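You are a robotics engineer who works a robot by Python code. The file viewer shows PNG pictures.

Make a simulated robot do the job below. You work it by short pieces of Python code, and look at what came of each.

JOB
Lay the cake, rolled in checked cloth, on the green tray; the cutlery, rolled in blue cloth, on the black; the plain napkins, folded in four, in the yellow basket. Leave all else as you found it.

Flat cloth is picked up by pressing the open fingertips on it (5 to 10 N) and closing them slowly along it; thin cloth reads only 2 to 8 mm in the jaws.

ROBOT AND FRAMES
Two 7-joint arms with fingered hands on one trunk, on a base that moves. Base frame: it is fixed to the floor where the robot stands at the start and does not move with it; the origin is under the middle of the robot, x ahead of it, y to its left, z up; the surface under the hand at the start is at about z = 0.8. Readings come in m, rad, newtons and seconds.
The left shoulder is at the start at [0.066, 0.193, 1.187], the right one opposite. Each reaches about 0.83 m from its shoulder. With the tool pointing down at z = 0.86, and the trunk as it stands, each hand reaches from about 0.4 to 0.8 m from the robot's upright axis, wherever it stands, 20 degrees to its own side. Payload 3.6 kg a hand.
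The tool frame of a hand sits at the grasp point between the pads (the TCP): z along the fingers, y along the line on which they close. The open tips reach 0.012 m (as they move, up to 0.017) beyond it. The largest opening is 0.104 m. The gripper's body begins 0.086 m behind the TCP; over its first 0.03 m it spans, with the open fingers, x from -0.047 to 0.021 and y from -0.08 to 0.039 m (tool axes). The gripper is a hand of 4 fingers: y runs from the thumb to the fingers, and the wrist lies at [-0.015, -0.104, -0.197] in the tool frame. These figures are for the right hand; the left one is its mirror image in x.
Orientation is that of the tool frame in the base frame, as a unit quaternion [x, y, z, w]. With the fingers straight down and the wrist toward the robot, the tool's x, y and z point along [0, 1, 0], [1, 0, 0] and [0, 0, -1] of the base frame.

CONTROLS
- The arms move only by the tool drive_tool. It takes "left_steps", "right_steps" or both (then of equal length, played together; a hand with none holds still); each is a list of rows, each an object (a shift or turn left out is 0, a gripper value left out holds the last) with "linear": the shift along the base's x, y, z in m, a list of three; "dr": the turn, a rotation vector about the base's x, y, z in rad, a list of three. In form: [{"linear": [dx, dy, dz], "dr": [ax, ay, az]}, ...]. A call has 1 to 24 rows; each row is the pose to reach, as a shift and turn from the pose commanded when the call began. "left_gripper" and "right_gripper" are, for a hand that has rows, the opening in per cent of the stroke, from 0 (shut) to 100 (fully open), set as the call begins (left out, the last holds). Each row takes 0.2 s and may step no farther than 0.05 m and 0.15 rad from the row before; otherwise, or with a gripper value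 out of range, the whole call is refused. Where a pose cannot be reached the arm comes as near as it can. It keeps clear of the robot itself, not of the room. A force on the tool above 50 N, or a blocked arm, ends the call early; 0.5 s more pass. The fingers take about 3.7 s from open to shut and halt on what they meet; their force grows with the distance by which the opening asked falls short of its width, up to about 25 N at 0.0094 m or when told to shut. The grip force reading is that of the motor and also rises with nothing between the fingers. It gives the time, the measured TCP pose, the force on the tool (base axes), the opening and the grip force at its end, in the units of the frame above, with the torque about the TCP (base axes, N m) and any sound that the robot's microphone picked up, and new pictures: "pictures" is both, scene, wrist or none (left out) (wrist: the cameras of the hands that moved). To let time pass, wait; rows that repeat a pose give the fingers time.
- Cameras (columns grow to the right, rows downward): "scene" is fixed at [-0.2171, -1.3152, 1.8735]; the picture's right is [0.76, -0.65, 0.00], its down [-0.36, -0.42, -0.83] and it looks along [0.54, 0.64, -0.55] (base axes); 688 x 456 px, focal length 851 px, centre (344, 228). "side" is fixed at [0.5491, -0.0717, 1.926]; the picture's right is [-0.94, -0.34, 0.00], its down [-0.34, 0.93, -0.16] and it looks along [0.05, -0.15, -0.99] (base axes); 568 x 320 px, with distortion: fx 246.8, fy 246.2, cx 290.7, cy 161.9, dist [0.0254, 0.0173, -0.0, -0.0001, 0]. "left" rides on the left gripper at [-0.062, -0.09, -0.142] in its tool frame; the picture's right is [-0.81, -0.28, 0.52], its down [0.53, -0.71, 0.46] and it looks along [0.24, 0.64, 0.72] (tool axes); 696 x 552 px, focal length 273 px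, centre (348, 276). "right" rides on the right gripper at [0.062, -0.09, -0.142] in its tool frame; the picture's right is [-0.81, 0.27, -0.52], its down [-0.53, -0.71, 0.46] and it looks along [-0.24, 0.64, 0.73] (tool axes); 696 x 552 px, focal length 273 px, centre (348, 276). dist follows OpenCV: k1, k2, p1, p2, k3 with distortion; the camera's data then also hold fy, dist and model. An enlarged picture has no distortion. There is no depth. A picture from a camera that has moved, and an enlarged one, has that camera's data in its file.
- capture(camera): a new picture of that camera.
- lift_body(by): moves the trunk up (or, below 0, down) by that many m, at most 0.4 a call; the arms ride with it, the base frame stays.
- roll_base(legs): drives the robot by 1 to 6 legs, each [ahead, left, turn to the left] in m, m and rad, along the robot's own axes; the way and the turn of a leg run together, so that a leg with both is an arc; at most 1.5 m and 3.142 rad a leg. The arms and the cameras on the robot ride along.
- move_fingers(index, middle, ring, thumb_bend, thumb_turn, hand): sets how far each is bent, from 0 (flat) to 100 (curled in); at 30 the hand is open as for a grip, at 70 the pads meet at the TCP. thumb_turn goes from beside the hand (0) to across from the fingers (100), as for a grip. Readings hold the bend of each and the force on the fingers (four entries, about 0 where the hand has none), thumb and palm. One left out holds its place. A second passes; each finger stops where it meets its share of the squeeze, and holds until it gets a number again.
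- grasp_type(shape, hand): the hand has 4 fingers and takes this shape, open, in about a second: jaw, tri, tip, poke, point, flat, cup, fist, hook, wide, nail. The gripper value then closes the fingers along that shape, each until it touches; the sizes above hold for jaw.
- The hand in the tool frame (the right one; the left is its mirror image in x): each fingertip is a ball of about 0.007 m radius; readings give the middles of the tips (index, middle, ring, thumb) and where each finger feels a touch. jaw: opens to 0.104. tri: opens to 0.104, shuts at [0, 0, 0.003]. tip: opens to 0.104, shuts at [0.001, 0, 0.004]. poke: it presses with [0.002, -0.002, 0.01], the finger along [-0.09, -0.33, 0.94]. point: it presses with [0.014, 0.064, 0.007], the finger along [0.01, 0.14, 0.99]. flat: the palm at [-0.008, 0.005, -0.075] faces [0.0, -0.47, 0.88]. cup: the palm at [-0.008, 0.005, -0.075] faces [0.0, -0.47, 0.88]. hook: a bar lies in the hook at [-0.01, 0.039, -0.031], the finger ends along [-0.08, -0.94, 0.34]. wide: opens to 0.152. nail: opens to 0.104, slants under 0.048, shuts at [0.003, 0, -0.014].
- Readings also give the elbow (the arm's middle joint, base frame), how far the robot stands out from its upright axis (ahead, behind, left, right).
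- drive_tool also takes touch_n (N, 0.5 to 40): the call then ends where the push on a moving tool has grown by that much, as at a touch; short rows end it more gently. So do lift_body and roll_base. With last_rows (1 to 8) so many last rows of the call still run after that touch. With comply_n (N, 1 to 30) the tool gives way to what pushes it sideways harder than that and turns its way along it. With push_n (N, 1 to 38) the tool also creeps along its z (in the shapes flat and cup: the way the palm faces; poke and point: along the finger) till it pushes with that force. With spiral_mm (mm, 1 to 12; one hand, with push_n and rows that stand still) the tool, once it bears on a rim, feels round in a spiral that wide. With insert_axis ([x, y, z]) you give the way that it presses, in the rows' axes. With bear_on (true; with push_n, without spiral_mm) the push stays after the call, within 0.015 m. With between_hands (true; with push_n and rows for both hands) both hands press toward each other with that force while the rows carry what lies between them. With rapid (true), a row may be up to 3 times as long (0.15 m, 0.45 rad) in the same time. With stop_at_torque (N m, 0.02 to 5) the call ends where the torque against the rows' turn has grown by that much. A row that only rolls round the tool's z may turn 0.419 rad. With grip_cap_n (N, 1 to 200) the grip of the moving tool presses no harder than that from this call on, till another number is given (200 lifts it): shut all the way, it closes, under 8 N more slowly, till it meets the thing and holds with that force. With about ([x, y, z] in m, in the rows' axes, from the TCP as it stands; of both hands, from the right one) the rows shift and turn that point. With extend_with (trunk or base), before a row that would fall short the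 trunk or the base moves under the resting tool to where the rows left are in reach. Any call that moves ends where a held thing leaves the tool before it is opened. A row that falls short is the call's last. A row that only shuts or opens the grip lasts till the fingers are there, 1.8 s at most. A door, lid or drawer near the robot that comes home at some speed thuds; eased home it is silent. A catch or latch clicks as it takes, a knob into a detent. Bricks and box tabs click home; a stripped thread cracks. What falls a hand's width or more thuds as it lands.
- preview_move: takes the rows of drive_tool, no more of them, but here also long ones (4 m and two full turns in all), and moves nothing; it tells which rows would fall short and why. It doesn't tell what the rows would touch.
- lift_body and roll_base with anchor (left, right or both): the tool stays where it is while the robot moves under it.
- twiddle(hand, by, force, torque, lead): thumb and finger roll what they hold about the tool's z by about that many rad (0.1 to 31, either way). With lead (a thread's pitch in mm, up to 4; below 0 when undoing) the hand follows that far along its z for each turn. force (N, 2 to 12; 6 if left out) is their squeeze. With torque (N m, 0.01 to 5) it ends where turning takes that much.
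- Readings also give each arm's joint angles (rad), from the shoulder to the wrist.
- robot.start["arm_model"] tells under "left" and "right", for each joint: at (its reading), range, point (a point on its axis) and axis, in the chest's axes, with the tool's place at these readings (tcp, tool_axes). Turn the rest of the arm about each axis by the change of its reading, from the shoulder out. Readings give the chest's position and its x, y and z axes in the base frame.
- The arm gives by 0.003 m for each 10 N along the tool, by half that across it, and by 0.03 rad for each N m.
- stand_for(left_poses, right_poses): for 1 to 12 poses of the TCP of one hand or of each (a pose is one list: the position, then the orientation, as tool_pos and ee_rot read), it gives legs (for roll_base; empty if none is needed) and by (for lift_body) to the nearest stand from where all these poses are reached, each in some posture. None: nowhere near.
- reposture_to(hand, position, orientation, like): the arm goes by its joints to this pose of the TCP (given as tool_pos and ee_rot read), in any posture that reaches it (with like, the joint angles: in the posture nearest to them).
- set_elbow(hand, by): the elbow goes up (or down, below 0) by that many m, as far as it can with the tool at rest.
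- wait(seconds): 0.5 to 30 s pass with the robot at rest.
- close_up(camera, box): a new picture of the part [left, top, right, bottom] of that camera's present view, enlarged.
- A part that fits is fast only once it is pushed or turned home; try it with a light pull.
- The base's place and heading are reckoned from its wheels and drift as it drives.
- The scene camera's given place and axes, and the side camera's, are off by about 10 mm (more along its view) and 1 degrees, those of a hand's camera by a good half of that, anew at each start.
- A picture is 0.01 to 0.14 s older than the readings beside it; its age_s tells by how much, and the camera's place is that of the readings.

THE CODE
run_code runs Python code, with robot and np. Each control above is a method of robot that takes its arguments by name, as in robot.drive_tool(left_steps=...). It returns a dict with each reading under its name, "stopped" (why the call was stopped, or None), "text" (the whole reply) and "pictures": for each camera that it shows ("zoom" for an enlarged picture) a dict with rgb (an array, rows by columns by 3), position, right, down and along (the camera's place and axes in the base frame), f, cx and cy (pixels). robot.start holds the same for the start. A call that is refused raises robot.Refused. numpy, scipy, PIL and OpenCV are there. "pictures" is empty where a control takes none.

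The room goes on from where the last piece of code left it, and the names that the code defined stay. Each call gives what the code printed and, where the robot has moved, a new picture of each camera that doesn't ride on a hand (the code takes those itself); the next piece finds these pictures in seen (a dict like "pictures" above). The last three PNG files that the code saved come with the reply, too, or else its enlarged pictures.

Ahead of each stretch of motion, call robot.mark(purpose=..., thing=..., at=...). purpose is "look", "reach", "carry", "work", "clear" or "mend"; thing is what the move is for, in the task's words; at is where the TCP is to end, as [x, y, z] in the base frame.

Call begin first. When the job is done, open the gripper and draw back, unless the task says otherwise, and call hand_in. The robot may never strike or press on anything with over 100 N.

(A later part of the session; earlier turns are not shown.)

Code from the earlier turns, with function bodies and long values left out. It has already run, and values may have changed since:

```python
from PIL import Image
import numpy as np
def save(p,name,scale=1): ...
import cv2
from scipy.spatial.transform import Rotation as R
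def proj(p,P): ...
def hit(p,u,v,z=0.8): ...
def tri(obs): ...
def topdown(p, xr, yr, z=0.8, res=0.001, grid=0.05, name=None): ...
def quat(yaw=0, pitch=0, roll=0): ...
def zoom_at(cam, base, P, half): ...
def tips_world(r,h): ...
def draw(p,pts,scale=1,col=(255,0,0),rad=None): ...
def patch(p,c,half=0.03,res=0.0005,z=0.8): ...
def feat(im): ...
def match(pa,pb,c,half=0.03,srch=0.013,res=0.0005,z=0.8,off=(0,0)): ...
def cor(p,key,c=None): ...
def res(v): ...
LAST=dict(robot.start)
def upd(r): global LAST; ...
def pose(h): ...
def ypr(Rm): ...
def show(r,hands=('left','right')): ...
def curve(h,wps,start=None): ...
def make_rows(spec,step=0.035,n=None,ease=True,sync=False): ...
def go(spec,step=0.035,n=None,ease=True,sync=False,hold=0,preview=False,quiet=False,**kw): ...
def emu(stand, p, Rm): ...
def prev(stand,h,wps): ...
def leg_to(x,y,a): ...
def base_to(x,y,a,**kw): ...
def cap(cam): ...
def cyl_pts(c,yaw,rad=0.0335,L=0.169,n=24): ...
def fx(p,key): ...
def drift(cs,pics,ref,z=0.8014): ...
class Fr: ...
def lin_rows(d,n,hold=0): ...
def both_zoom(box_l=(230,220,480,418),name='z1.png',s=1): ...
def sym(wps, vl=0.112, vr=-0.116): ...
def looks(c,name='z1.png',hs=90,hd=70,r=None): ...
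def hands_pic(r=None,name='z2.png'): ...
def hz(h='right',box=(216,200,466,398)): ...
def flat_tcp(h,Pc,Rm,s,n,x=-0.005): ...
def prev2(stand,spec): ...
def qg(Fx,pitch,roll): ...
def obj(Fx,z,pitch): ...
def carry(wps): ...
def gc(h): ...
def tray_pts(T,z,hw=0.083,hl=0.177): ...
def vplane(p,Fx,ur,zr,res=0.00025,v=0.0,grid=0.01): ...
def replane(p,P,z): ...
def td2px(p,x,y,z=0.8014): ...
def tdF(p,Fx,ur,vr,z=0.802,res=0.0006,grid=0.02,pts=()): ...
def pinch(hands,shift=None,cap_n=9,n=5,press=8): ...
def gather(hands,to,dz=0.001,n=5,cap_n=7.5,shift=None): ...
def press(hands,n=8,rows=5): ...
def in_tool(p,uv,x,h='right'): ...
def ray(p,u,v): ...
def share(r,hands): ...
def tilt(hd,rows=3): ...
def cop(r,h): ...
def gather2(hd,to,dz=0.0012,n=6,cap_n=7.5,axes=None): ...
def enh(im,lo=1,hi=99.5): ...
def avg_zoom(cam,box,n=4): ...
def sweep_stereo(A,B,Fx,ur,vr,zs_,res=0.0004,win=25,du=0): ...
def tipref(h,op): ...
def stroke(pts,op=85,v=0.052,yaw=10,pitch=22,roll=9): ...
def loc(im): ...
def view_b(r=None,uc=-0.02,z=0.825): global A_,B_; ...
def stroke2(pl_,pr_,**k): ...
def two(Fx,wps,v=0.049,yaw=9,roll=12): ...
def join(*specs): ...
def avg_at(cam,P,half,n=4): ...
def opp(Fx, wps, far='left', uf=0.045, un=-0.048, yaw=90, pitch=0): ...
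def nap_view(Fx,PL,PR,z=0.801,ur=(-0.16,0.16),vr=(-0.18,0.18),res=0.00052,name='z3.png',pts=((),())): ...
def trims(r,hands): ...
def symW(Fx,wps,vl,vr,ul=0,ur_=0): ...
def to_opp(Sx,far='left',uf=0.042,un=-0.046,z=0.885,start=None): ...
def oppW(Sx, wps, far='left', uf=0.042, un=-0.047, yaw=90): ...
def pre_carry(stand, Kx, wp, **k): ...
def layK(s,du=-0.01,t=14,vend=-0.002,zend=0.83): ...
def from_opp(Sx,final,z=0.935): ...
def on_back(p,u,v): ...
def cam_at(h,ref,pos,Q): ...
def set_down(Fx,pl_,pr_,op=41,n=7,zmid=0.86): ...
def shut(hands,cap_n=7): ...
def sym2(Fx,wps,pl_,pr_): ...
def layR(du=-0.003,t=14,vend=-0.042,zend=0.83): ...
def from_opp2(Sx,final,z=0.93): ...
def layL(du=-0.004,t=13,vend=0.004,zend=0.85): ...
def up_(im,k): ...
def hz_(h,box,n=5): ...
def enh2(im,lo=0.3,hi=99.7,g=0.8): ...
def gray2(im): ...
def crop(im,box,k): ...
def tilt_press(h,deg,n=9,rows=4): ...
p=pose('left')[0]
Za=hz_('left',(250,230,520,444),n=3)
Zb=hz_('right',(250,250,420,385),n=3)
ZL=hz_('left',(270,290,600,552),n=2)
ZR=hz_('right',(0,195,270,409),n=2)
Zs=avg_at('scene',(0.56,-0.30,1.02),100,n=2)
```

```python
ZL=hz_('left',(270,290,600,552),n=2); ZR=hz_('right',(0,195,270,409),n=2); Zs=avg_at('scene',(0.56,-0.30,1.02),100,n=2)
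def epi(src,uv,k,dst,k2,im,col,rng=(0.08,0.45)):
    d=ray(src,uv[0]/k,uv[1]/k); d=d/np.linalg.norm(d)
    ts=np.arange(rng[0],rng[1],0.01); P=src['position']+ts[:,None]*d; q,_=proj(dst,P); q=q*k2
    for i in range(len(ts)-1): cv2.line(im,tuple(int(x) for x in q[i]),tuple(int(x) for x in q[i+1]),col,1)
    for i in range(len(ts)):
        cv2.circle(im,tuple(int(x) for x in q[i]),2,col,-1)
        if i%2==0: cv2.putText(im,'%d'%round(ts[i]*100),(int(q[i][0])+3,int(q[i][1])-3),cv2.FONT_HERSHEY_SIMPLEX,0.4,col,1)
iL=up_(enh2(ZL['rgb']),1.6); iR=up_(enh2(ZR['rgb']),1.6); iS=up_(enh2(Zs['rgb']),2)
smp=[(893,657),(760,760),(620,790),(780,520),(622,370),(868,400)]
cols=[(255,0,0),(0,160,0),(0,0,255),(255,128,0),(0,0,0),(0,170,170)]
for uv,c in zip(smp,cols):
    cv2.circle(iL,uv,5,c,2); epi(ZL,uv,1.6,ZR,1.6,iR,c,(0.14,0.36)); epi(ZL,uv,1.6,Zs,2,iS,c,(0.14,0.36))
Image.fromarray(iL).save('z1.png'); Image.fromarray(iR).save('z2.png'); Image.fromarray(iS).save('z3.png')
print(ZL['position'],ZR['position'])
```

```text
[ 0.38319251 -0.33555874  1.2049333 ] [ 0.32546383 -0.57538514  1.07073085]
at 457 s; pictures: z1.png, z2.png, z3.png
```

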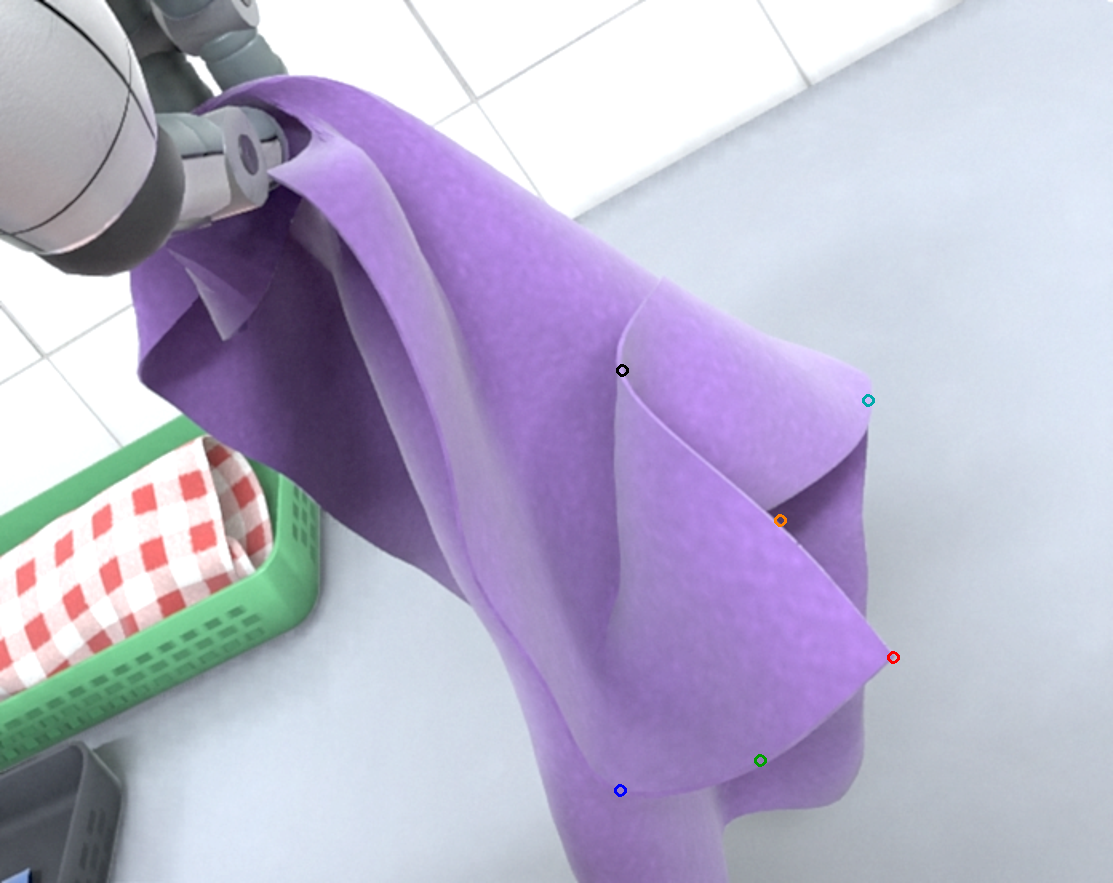

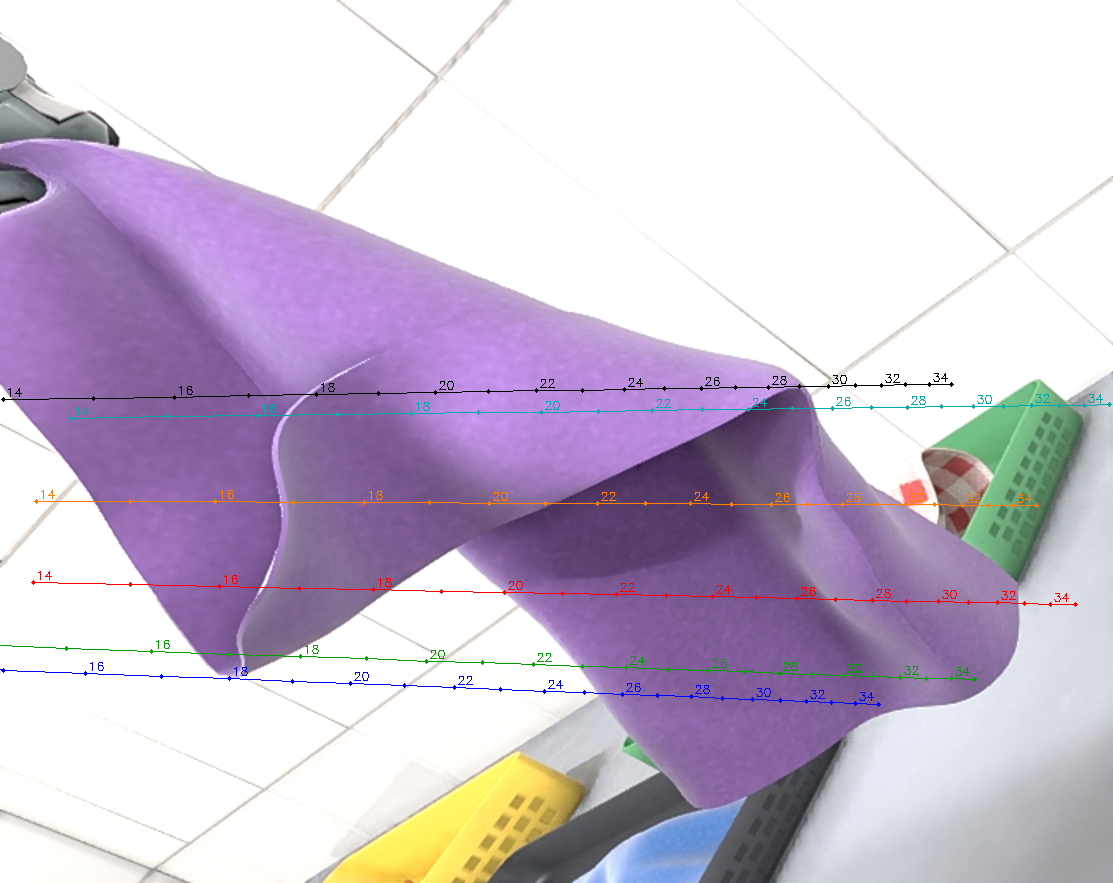

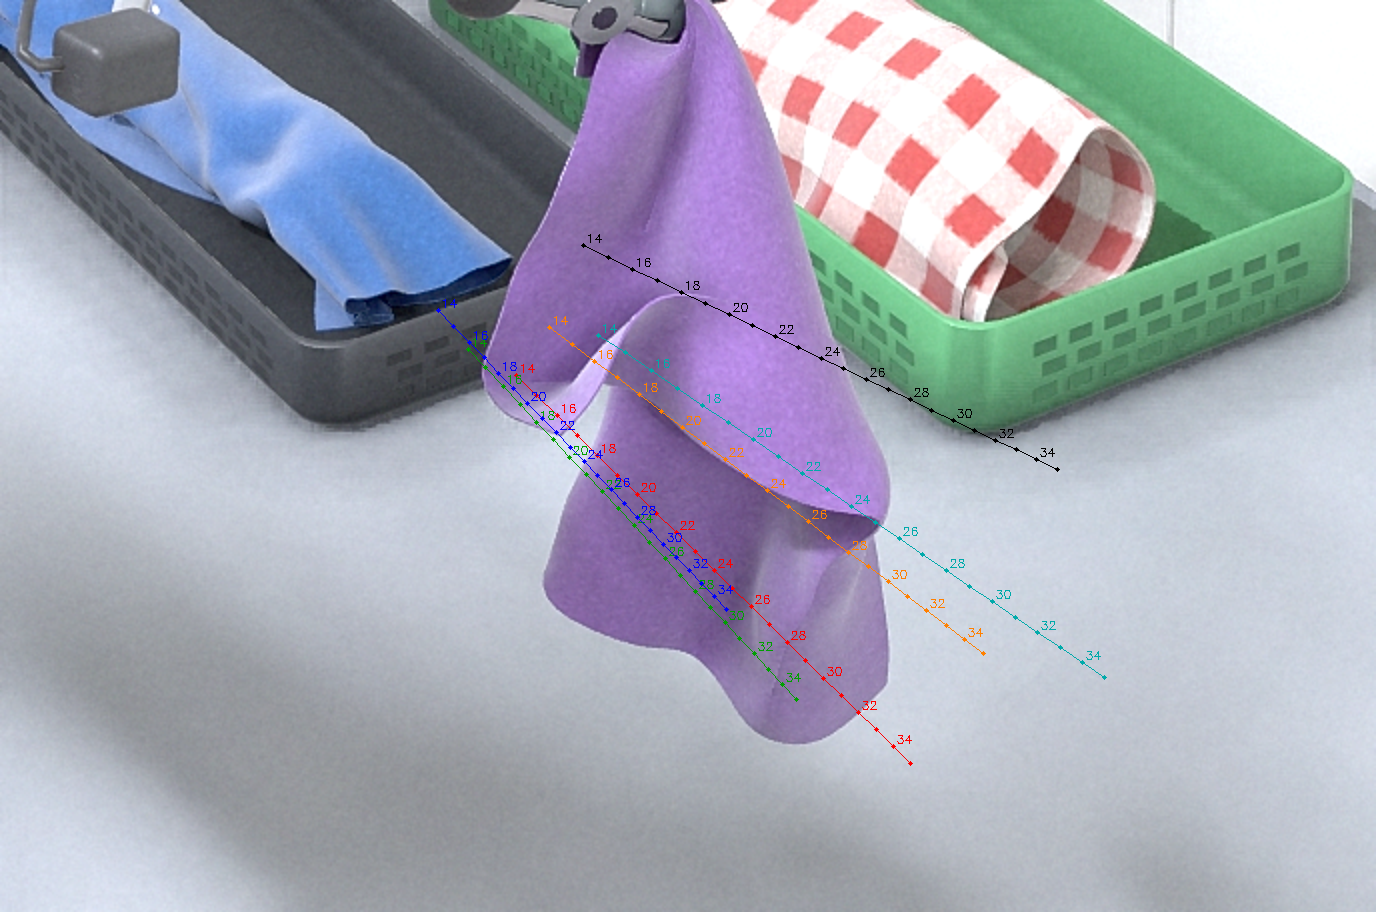

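```python
ZR2=hz_('right',(120,280,270,399),n=4); Zs2=avg_at('scene',(0.575,-0.30,0.96),57,n=4); ZL2=hz_('left',(390,400,582,552),n=4)
iL=up_(gray2(ZL2['rgb']),1.6); iR=up_(gray2(ZR2['rgb']),1.6); iS=up_(gray2(Zs2['rgb']),2)
Image.fromarray(iL).save('z1.png'); Image.fromarray(iR).save('z2.png'); Image.fromarray(iS).save('z3.png')
for nm,a,b in [('tip',(893,657),(272,588)),('fold',(868,400),(808,400))]:
    print(nm,tri([(ZL,a[0]/1.6,a[1]/1.6),(ZR,b[0]/1.6,b[1]/1.6)]))
for nm,a,b in [('tip',(562,435),(272,588)),('fold',(880,520),(808,400)),('b1',(545,590),(700,805)),('b2',(790,742),(985,685)),('b3',(888,680),(1016,590))]:
    print(nm,tri([(Zs,a[0]/2,a[1]/2),(ZR,b[0]/1.6,b[1]/1.6)]))
```

```text
tip (array([ 0.47737201, -0.34165466,  1.06781877]), [1.99014576438287e-05, 1.99014576437404e-05])
fold (array([ 0.55343187, -0.37337716,  1.02061584]), [0.001030215611910042, 0.0010302156119101555])
tip (array([ 0.47516737, -0.34292544,  1.06774863]), [0.0011421817500202399, 0.0011421817500202793])
fold (array([ 0.55341472, -0.37256996,  1.0216392 ]), [0.0014684776447606686, 0.0014684776447605728])
b1 (array([ 0.52091387, -0.27094428,  0.96153886]), [0.002841127446160509, 0.0028411274461601806])
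b2 (array([ 0.55435075, -0.32954238,  0.92644862]), [9.852414369811757e-05, 9.852414369808012e-05])
b3 (array([ 0.59374701, -0.32601642,  0.92578992]), [0.0014100025528778085, 0.0014100025528780526])
at 457 s; pictures: z1.png, z2.png, z3.png
```

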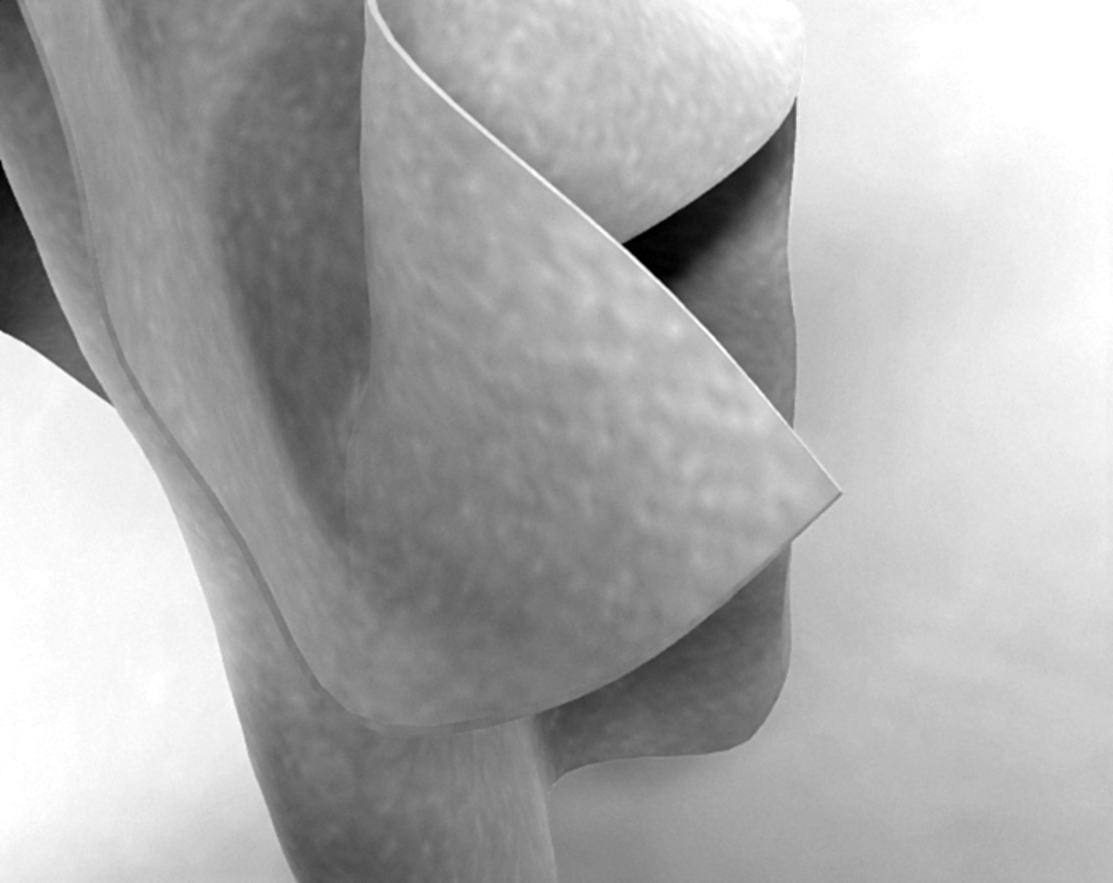

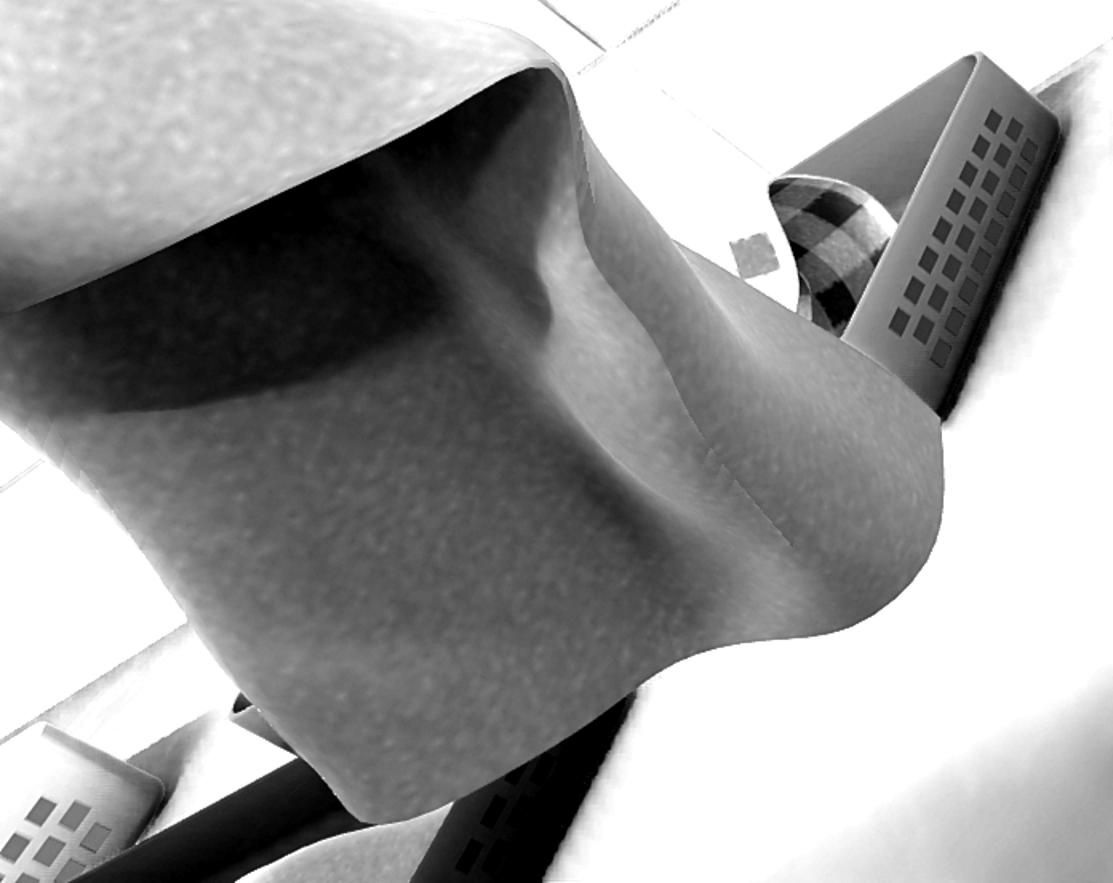

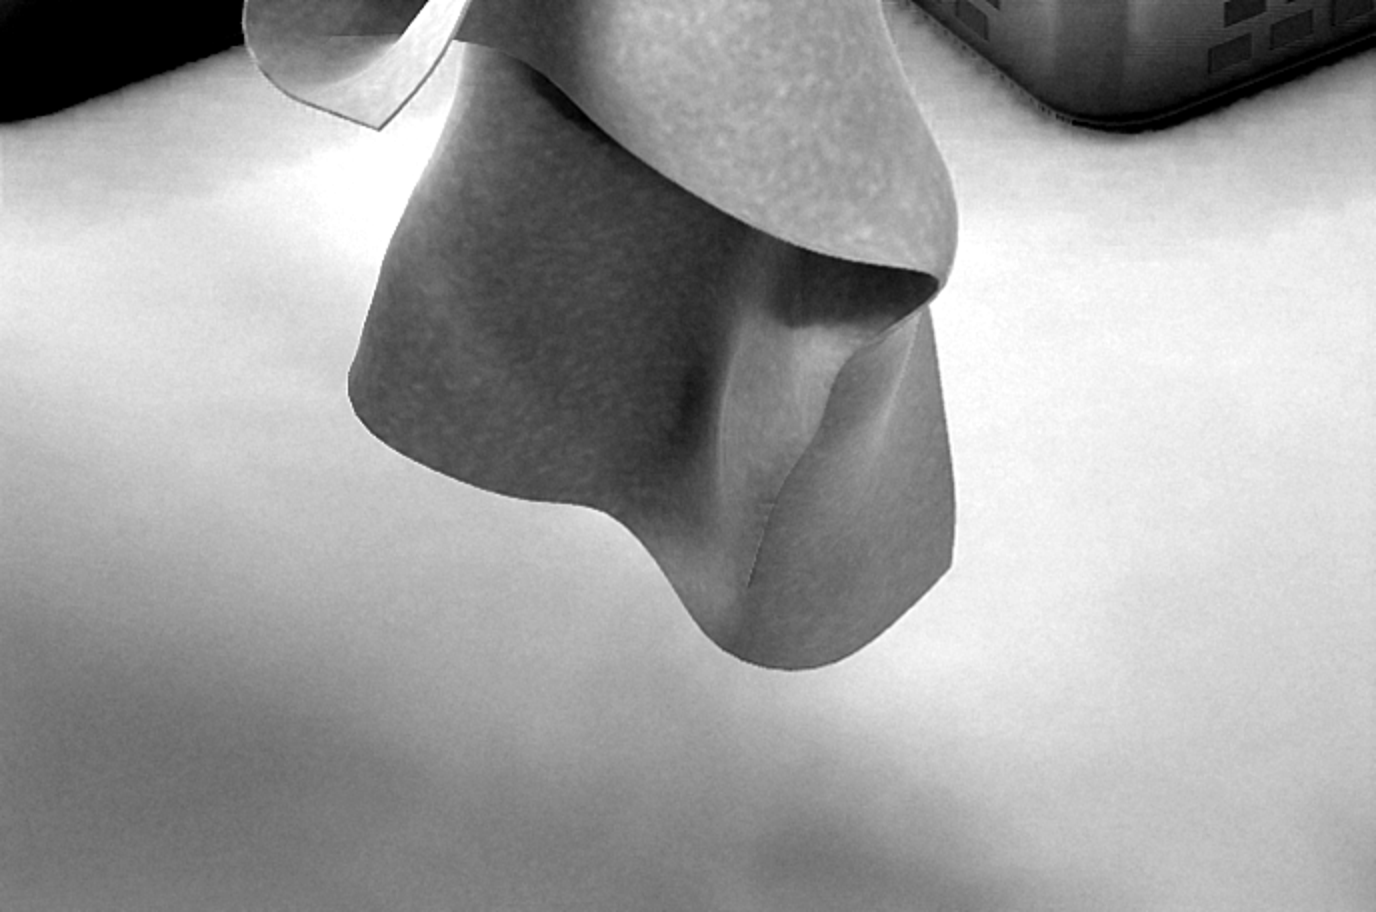

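```python
Zd=avg_at('side',(0.56,-0.30,1.0),47,n=8)
im=up_(enh2(Zd['rgb']),2.2)
for nm,P in [('tip',(0.477,-0.342,1.068)),('fold',(0.553,-0.373,1.021)),('b1',(0.521,-0.271,0.9615)),('b2',(0.554,-0.3295,0.926)),('b3',(0.594,-0.326,0.926)),('tcp',pose('left')[0])]:
    q,_=proj(Zd,np.array(P)); q=(q*2.2).astype(int); cv2.circle(im,tuple(int(x) for x in q),4,(255,0,0),1); cv2.putText(im,nm,(int(q[0])+5,int(q[1])),cv2.FONT_HERSHEY_SIMPLEX,0.5,(255,0,0),1)
Image.fromarray(im).save('z1.png')
Za=hz_('left',(290,295,406,387),n=4); Image.fromarray(up_(enh2(Za['rgb'],g=0.6),1.6)).save('z2.png')
Za=hz_('left',(300,340,460,467),n=4); Image.fromarray(up_(gray2(Za['rgb']),1.6)).save('z3.png')
```

```text
at 457 s; pictures: z1.png, z2.png, z3.png
```

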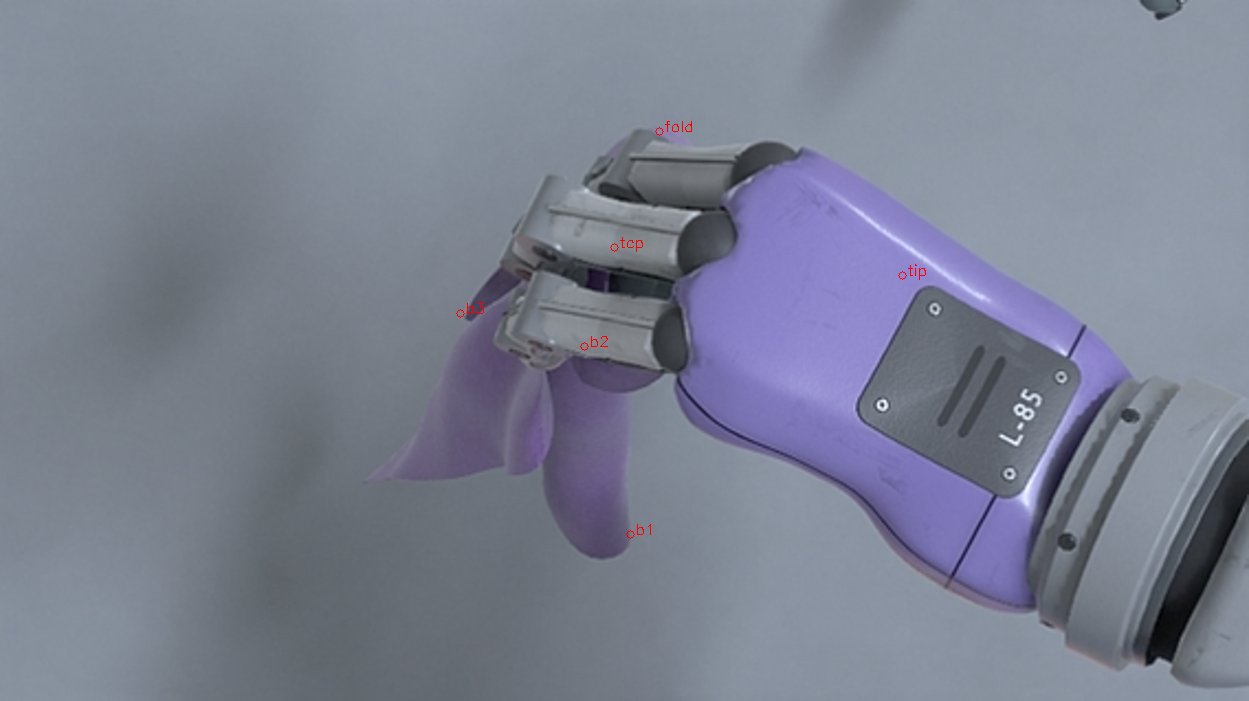

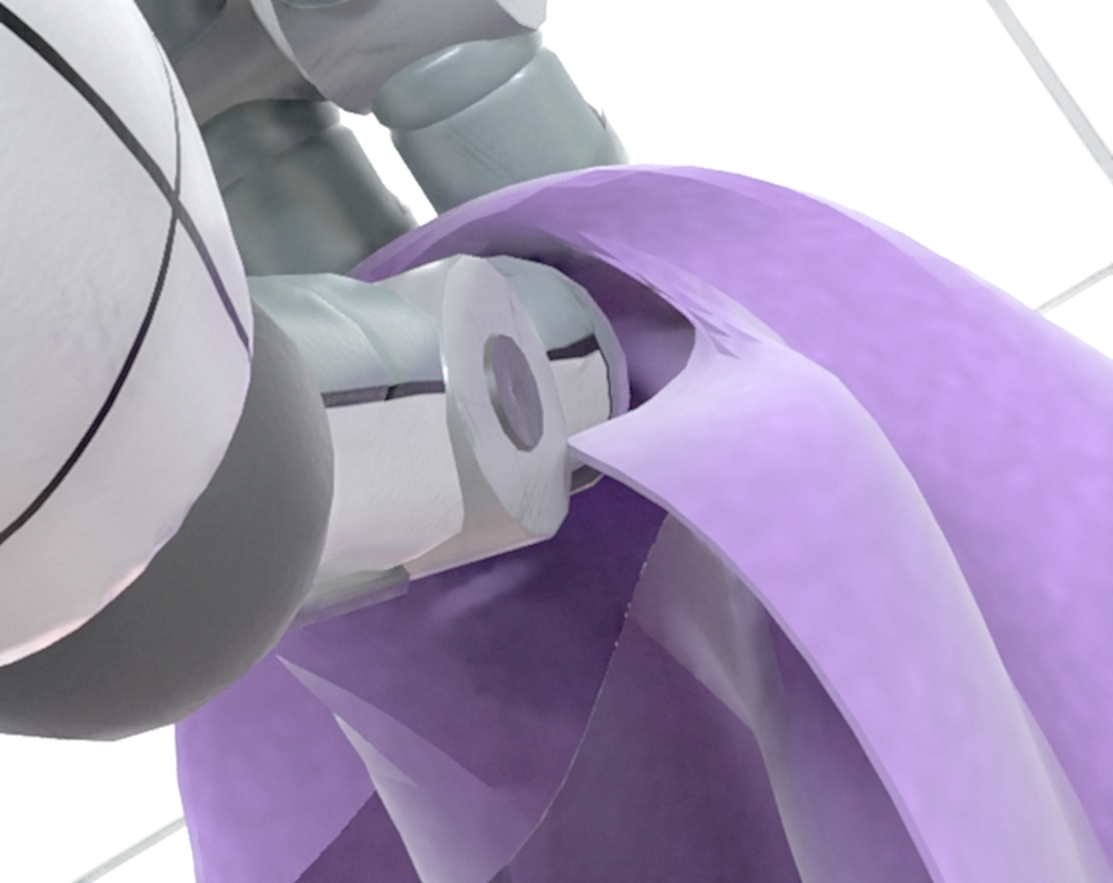

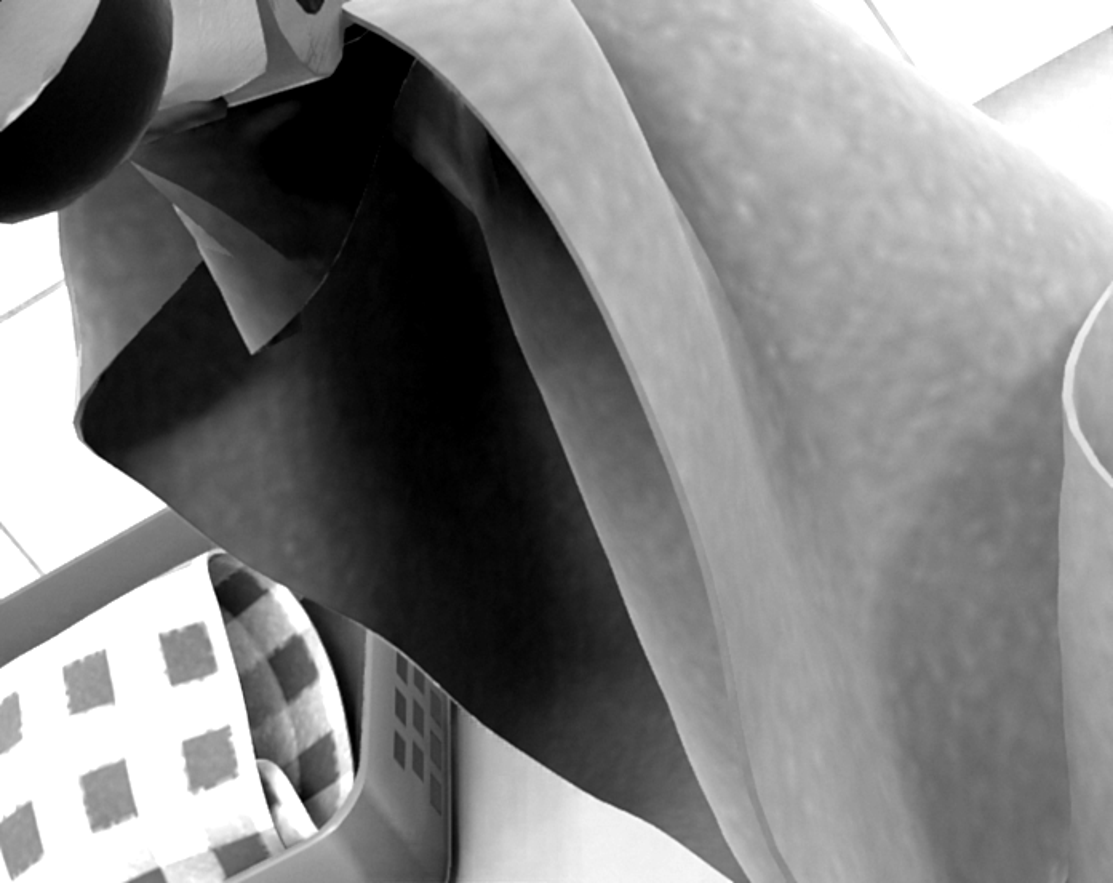

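```python
def pL_(uv,t):
    d=ray(ZL,uv[0]/1.6,uv[1]/1.6); return ZL['position']+t*d/np.linalg.norm(d)
tip=pL_((893,657),0.1665); gA=pL_((760,760),0.172); bA=pL_((620,790),0.181); oB=pL_((780,520),0.168); kB=pL_((622,370),0.177)
for n_,q in zip('tip gA bA oB kB'.split(),(tip,gA,bA,oB,kB)): print(n_,q.round(4),np.linalg.norm(q-tip).round(4))
eA=(gA-tip)/np.linalg.norm(gA-tip); eB=(oB-tip)/np.linalg.norm(oB-tip); nn=np.cross(eA,eB); nn/=np.linalg.norm(nn)
print('eA',eA.round(2),'eB',eB.round(2),'angle',np.degrees(np.arccos(eA@eB)).round(0),'n',nn.round(2))
Pr,Qr=pose('right'); print(Qr.as_matrix().round(2).T)
```

```text
tip [ 0.4774 -0.3417  1.0678] 0.0
gA [ 0.4787 -0.32    1.0627] 0.0222
bA [ 0.4859 -0.3005  1.0601] 0.0427
oB [ 0.4921 -0.3404  1.0771] 0.0174
kB [ 0.5171 -0.334   1.0892] 0.0457
eA [ 0.06  0.97 -0.23] eB [0.84 0.07 0.53] angle 90.0 n [ 0.54 -0.22 -0.81]
[[ 0.14  0.31  0.94]
 [ 0.91 -0.42  0.  ]
 [ 0.4   0.85 -0.34]]
at 457 s; pictures: none, as the robot has not moved
```

```python
def frame_zy(z,y):
    z=np.array(z,float); z/=np.linalg.norm(z); y=np.array(y,float); y-=z*(y@z); y/=np.linalg.norm(y); return R.from_matrix(np.stack([np.cross(y,z),y,z],1))
QG=frame_zy((0.35,0.93,-0.10),(0.70,-0.30,-0.62)); G=tip+0.014*eA+0.014*eB; zG=QG.apply([0,0,1]); print(G,QG.as_matrix().T.round(2))
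def slerp(Q0,Q1,t): return R.from_rotvec((Q1*Q0.inv()).as_rotvec()*t)*Q0
Q0=pose('right')[1]
spec={'right':[(np.array([0.455,-0.44,1.04]),slerp(Q0,QG,0.7)),(G-0.04*zG,QG)]}
go(join(spec,{'right':[(G,QG)]}),n=10,preview=True)
```

```text
[ 0.49000108 -0.32701053  1.07206855] [[ 0.62 -0.15  0.77]
 [ 0.7  -0.33 -0.63]
 [ 0.35  0.93 -0.1 ]]
10 rows: every row is in reach
right fingertips at the last pose, as now bent (base frame): [[0.526, -0.338, 1.049], [0.515, -0.336, 1.036], [0.503, -0.337, 1.023], [0.46, -0.309, 1.1]]
at 457 s; pictures: scene, side
```

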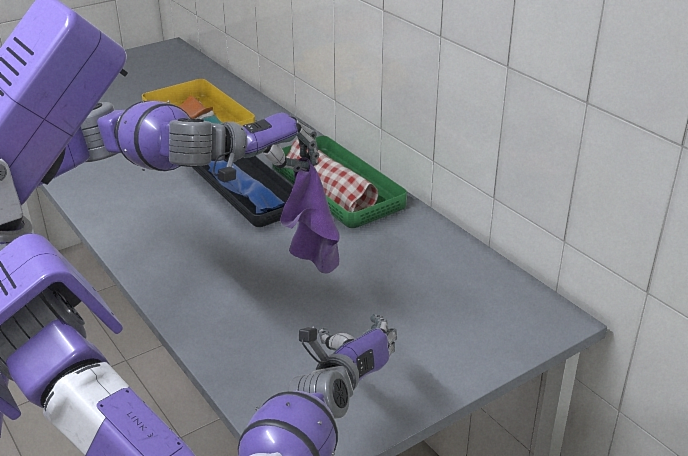

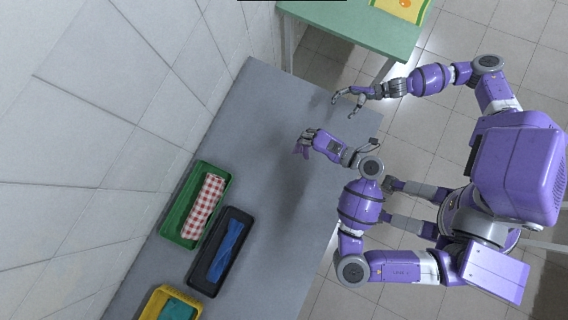

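```python
robot.mark(purpose='reach',thing='purple napkin corner',at=[float(x) for x in G])
r=go(spec,n=10,right_gripper=26)
PL,PR=hands_pic(None,'z1.png')
ZL=hz_('left',(400,330,680,552),n=2); ZR=hz_('right',(220,250,420,409),n=2)
Image.fromarray(up_(enh2(ZL['rgb']),1.6)).save('z2.png'); Image.fromarray(up_(enh2(ZR['rgb']),1.6)).save('z3.png')
```

```text
t 459.5 stopped: None base [-0.0606, -0.2654, -0.12]
  right pos [0.4762, -0.3639, 1.0761] ypr [-103.7   81.1   50.6] F [4.4, 1.5, -1.0] open 0.0255 grip 0.1 [0.0, 0.0, 0.0, 0.1, 0.0, 0.0] elbow [0.132, -0.708, 1.059]
  > right joints allow a turn about the tool's z of: [2.269, -6.283]
  > stops so far: 1
at 459 s; pictures: scene, side, z1.png, z2.png, z3.png
```

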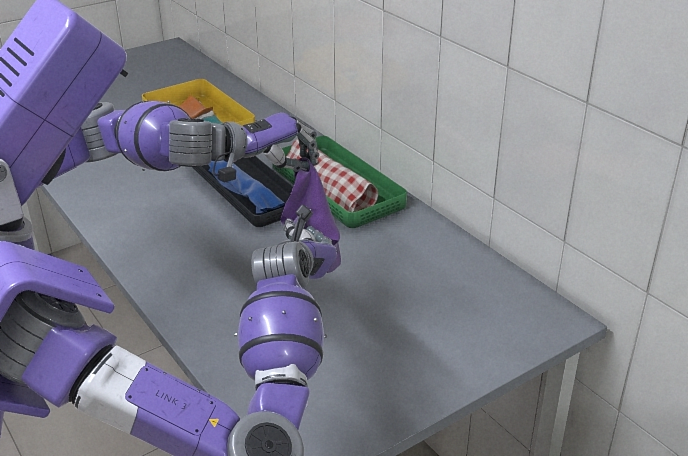

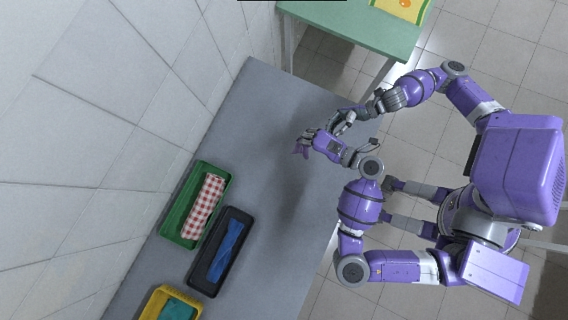

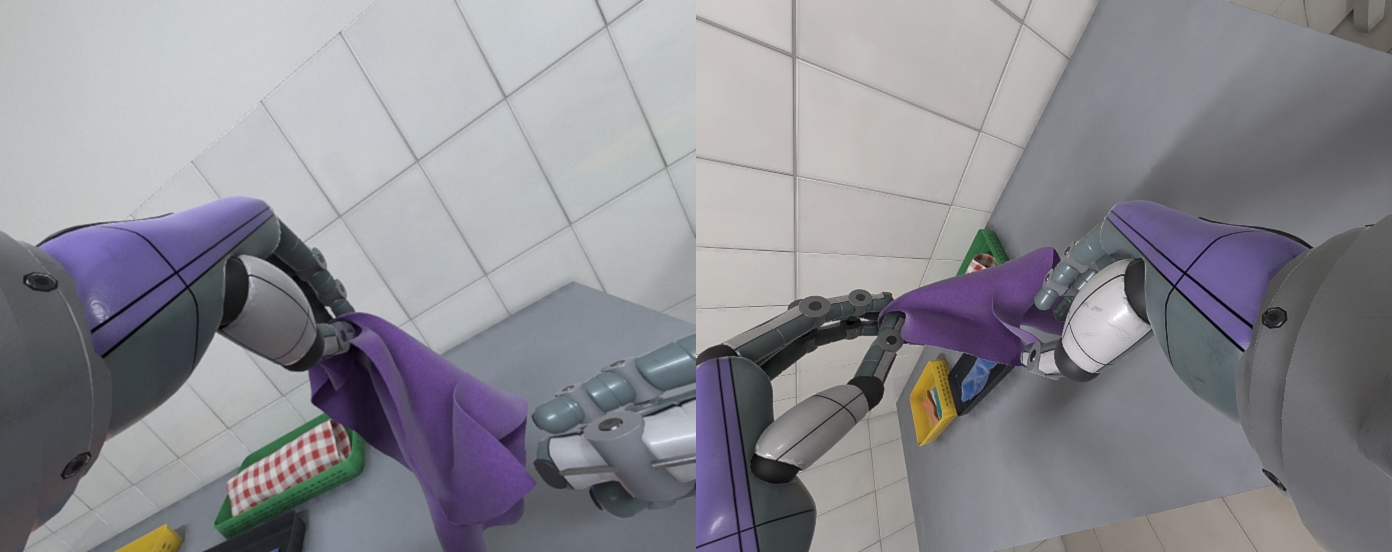

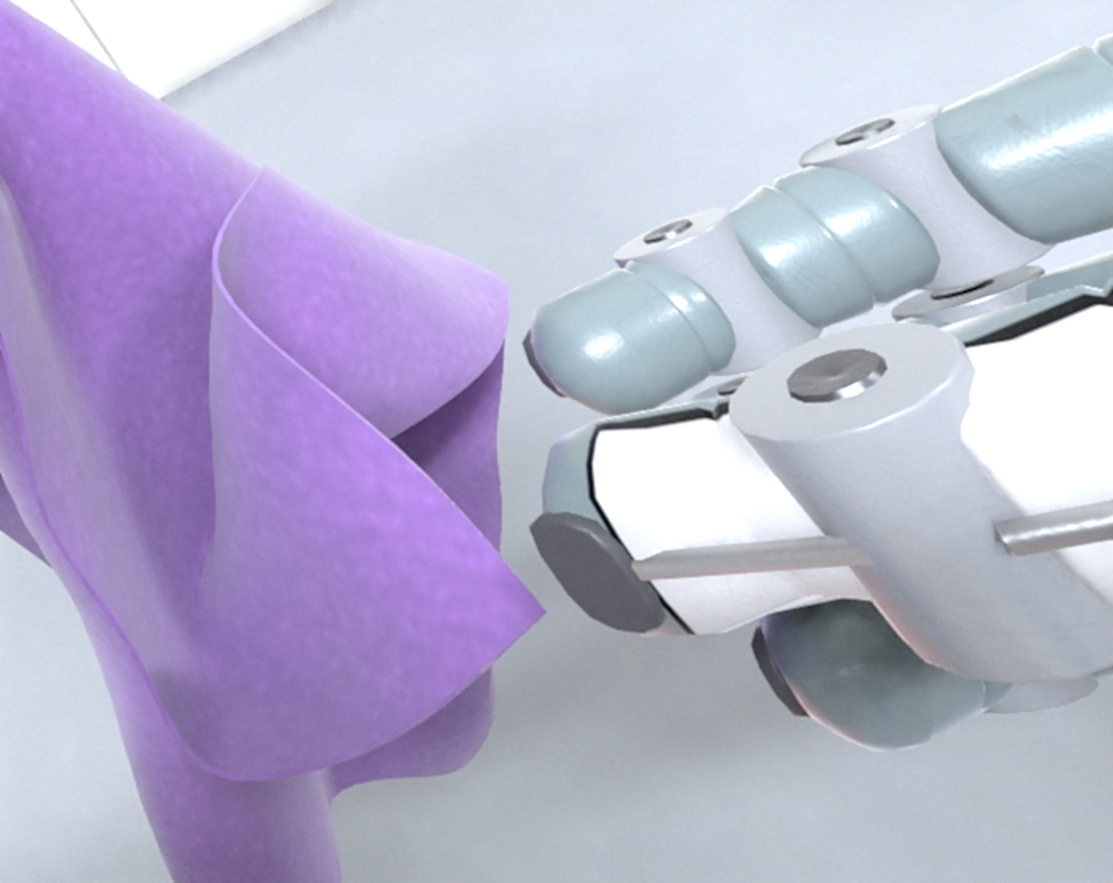

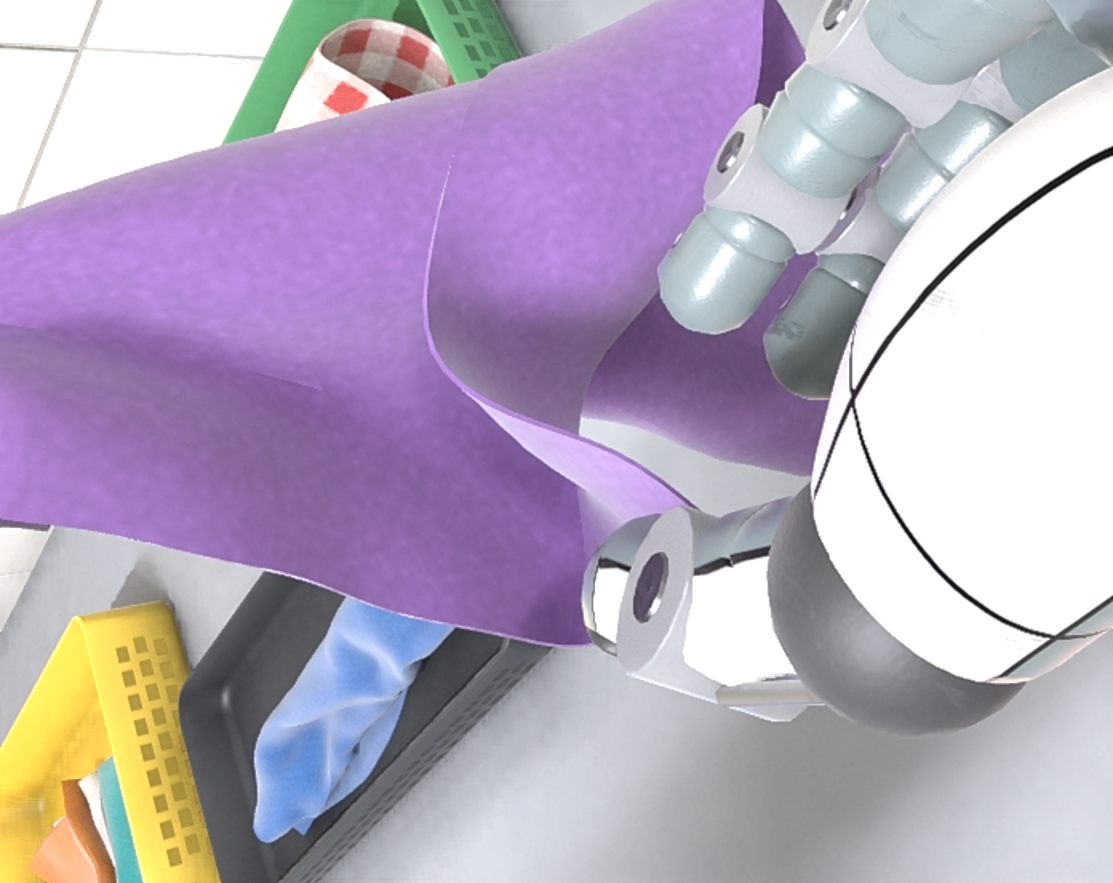

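```python
iL=up_(enh2(ZL['rgb']),1.6); iR=up_(enh2(ZR['rgb']),1.6)
tp=G+QG.apply(np.array(LAST['right_fingertips']))
for Z_,im in ((ZL,iL),(ZR,iR)):
    for P in (tip,gA,bA,oB,kB):
        q,_=proj(Z_,P); cv2.circle(im,tuple(int(x) for x in q*1.6),4,(0,0,255),2)
    q,_=proj(Z_,G); cv2.circle(im,tuple(int(x) for x in q*1.6),6,(0,200,0),2)
    for P in tp:
        q,zz=proj(Z_,P); cv2.circle(im,tuple(int(x) for x in q*1.6),int(0.007*Z_['f']*1.6/zz),(255,0,0),1)
Image.fromarray(iL).save('z2.png'); Image.fromarray(iR).save('z3.png')
print([(round((P-tip)@eA,4),round((P-tip)@eB,4),round((P-tip)@nn,4)) for P in tp])
```

```text
[(np.float64(0.0129), np.float64(0.0251), np.float64(0.0179)), (np.float64(0.0178), np.float64(0.0095), np.float64(0.0228)), (np.float64(0.0188), np.float64(-0.0069), np.float64(0.028)), (np.float64(0.0203), np.float64(0.0095), np.float64(-0.0199))]
at 459 s; pictures: z2.png, z3.png
```

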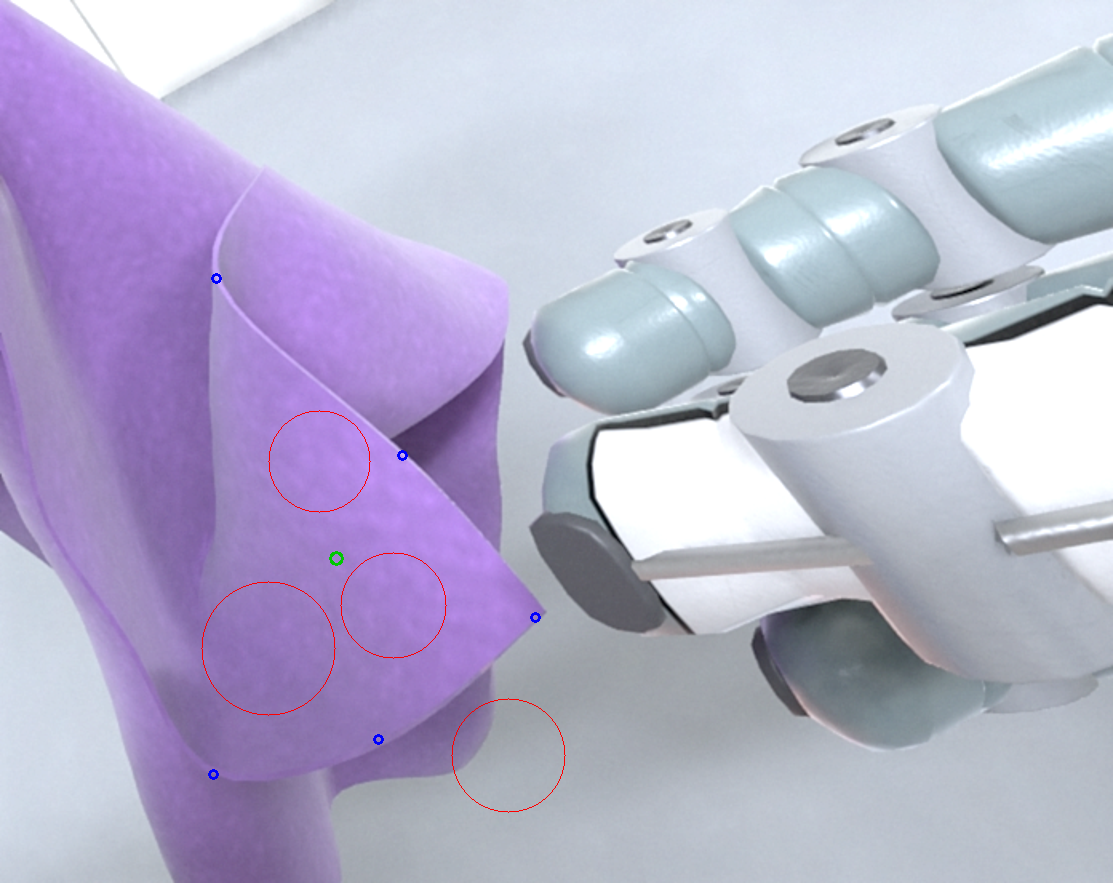

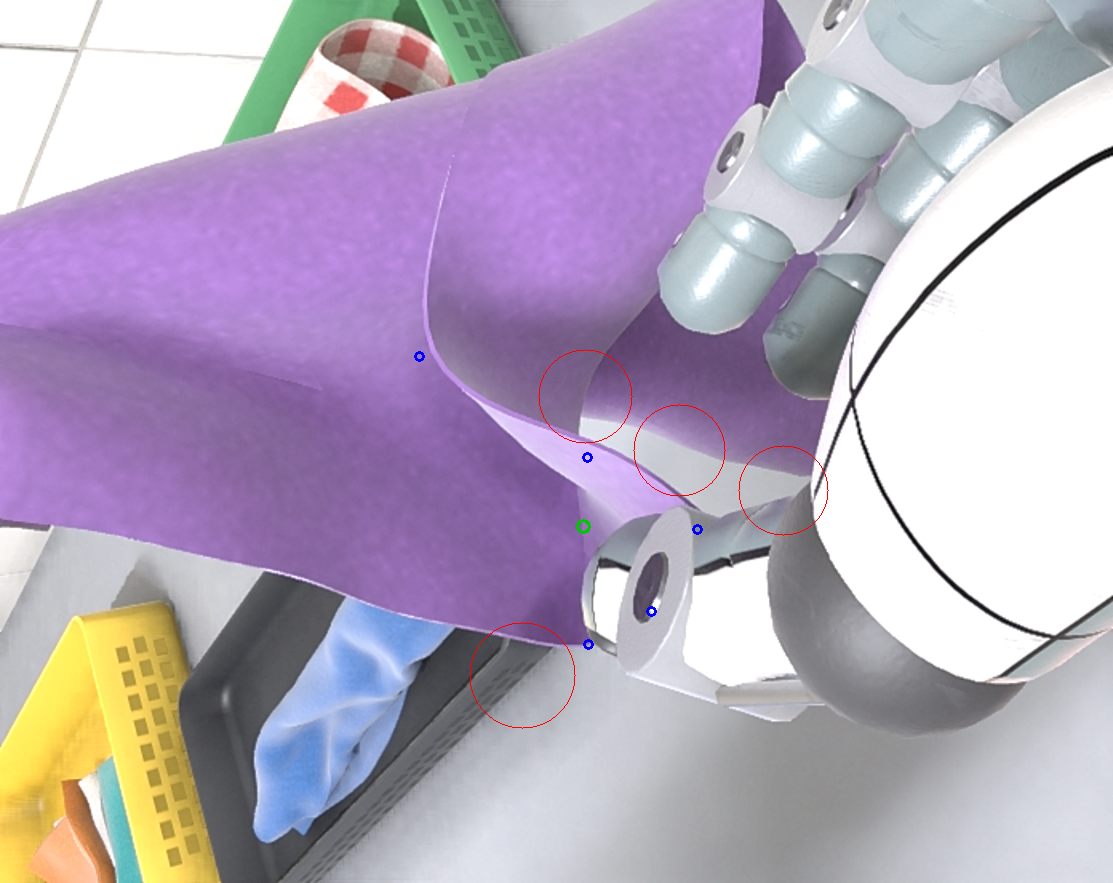

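```python
G2=G+0.002*nn+0.001*eB
r=go({'right':[(G2,QG)]},n=4)
r=shut(['right'],cap_n=9)
print(r['right_touch'],r['right_fingertips'])
ZL=hz_('left',(400,330,680,552),n=1); ZR=hz_('right',(220,250,420,409),n=1)
Image.fromarray(np.hstack([enh2(ZL['rgb']),enh2(ZR['rgb'])])).save('z2.png')
```

```text
t 460.7 stopped: None base [-0.0606, -0.2654, -0.12]
  right pos [0.4921, -0.3281, 1.0709] ypr [-103.6   80.5   50.5] F [4.3, 1.4, -0.8] open 0.0255 grip 0.1 [0.0, 0.1, 0.1, 0.0, 0.1, 0.0] elbow [0.162, -0.68, 1.048]
  > right joints allow a turn about the tool's z of: [2.269, -6.283]
  > stops so far: 1
shut [(0.0, 9.4)] None
Traceback (most recent call last):
  File "code191", line 4, in <module>
    print(r['right_touch'],r['right_fingertips'])
          ~^^^^^^^^^^^^^^^
KeyError: 'right_touch'
at 463 s; pictures: scene, side
```

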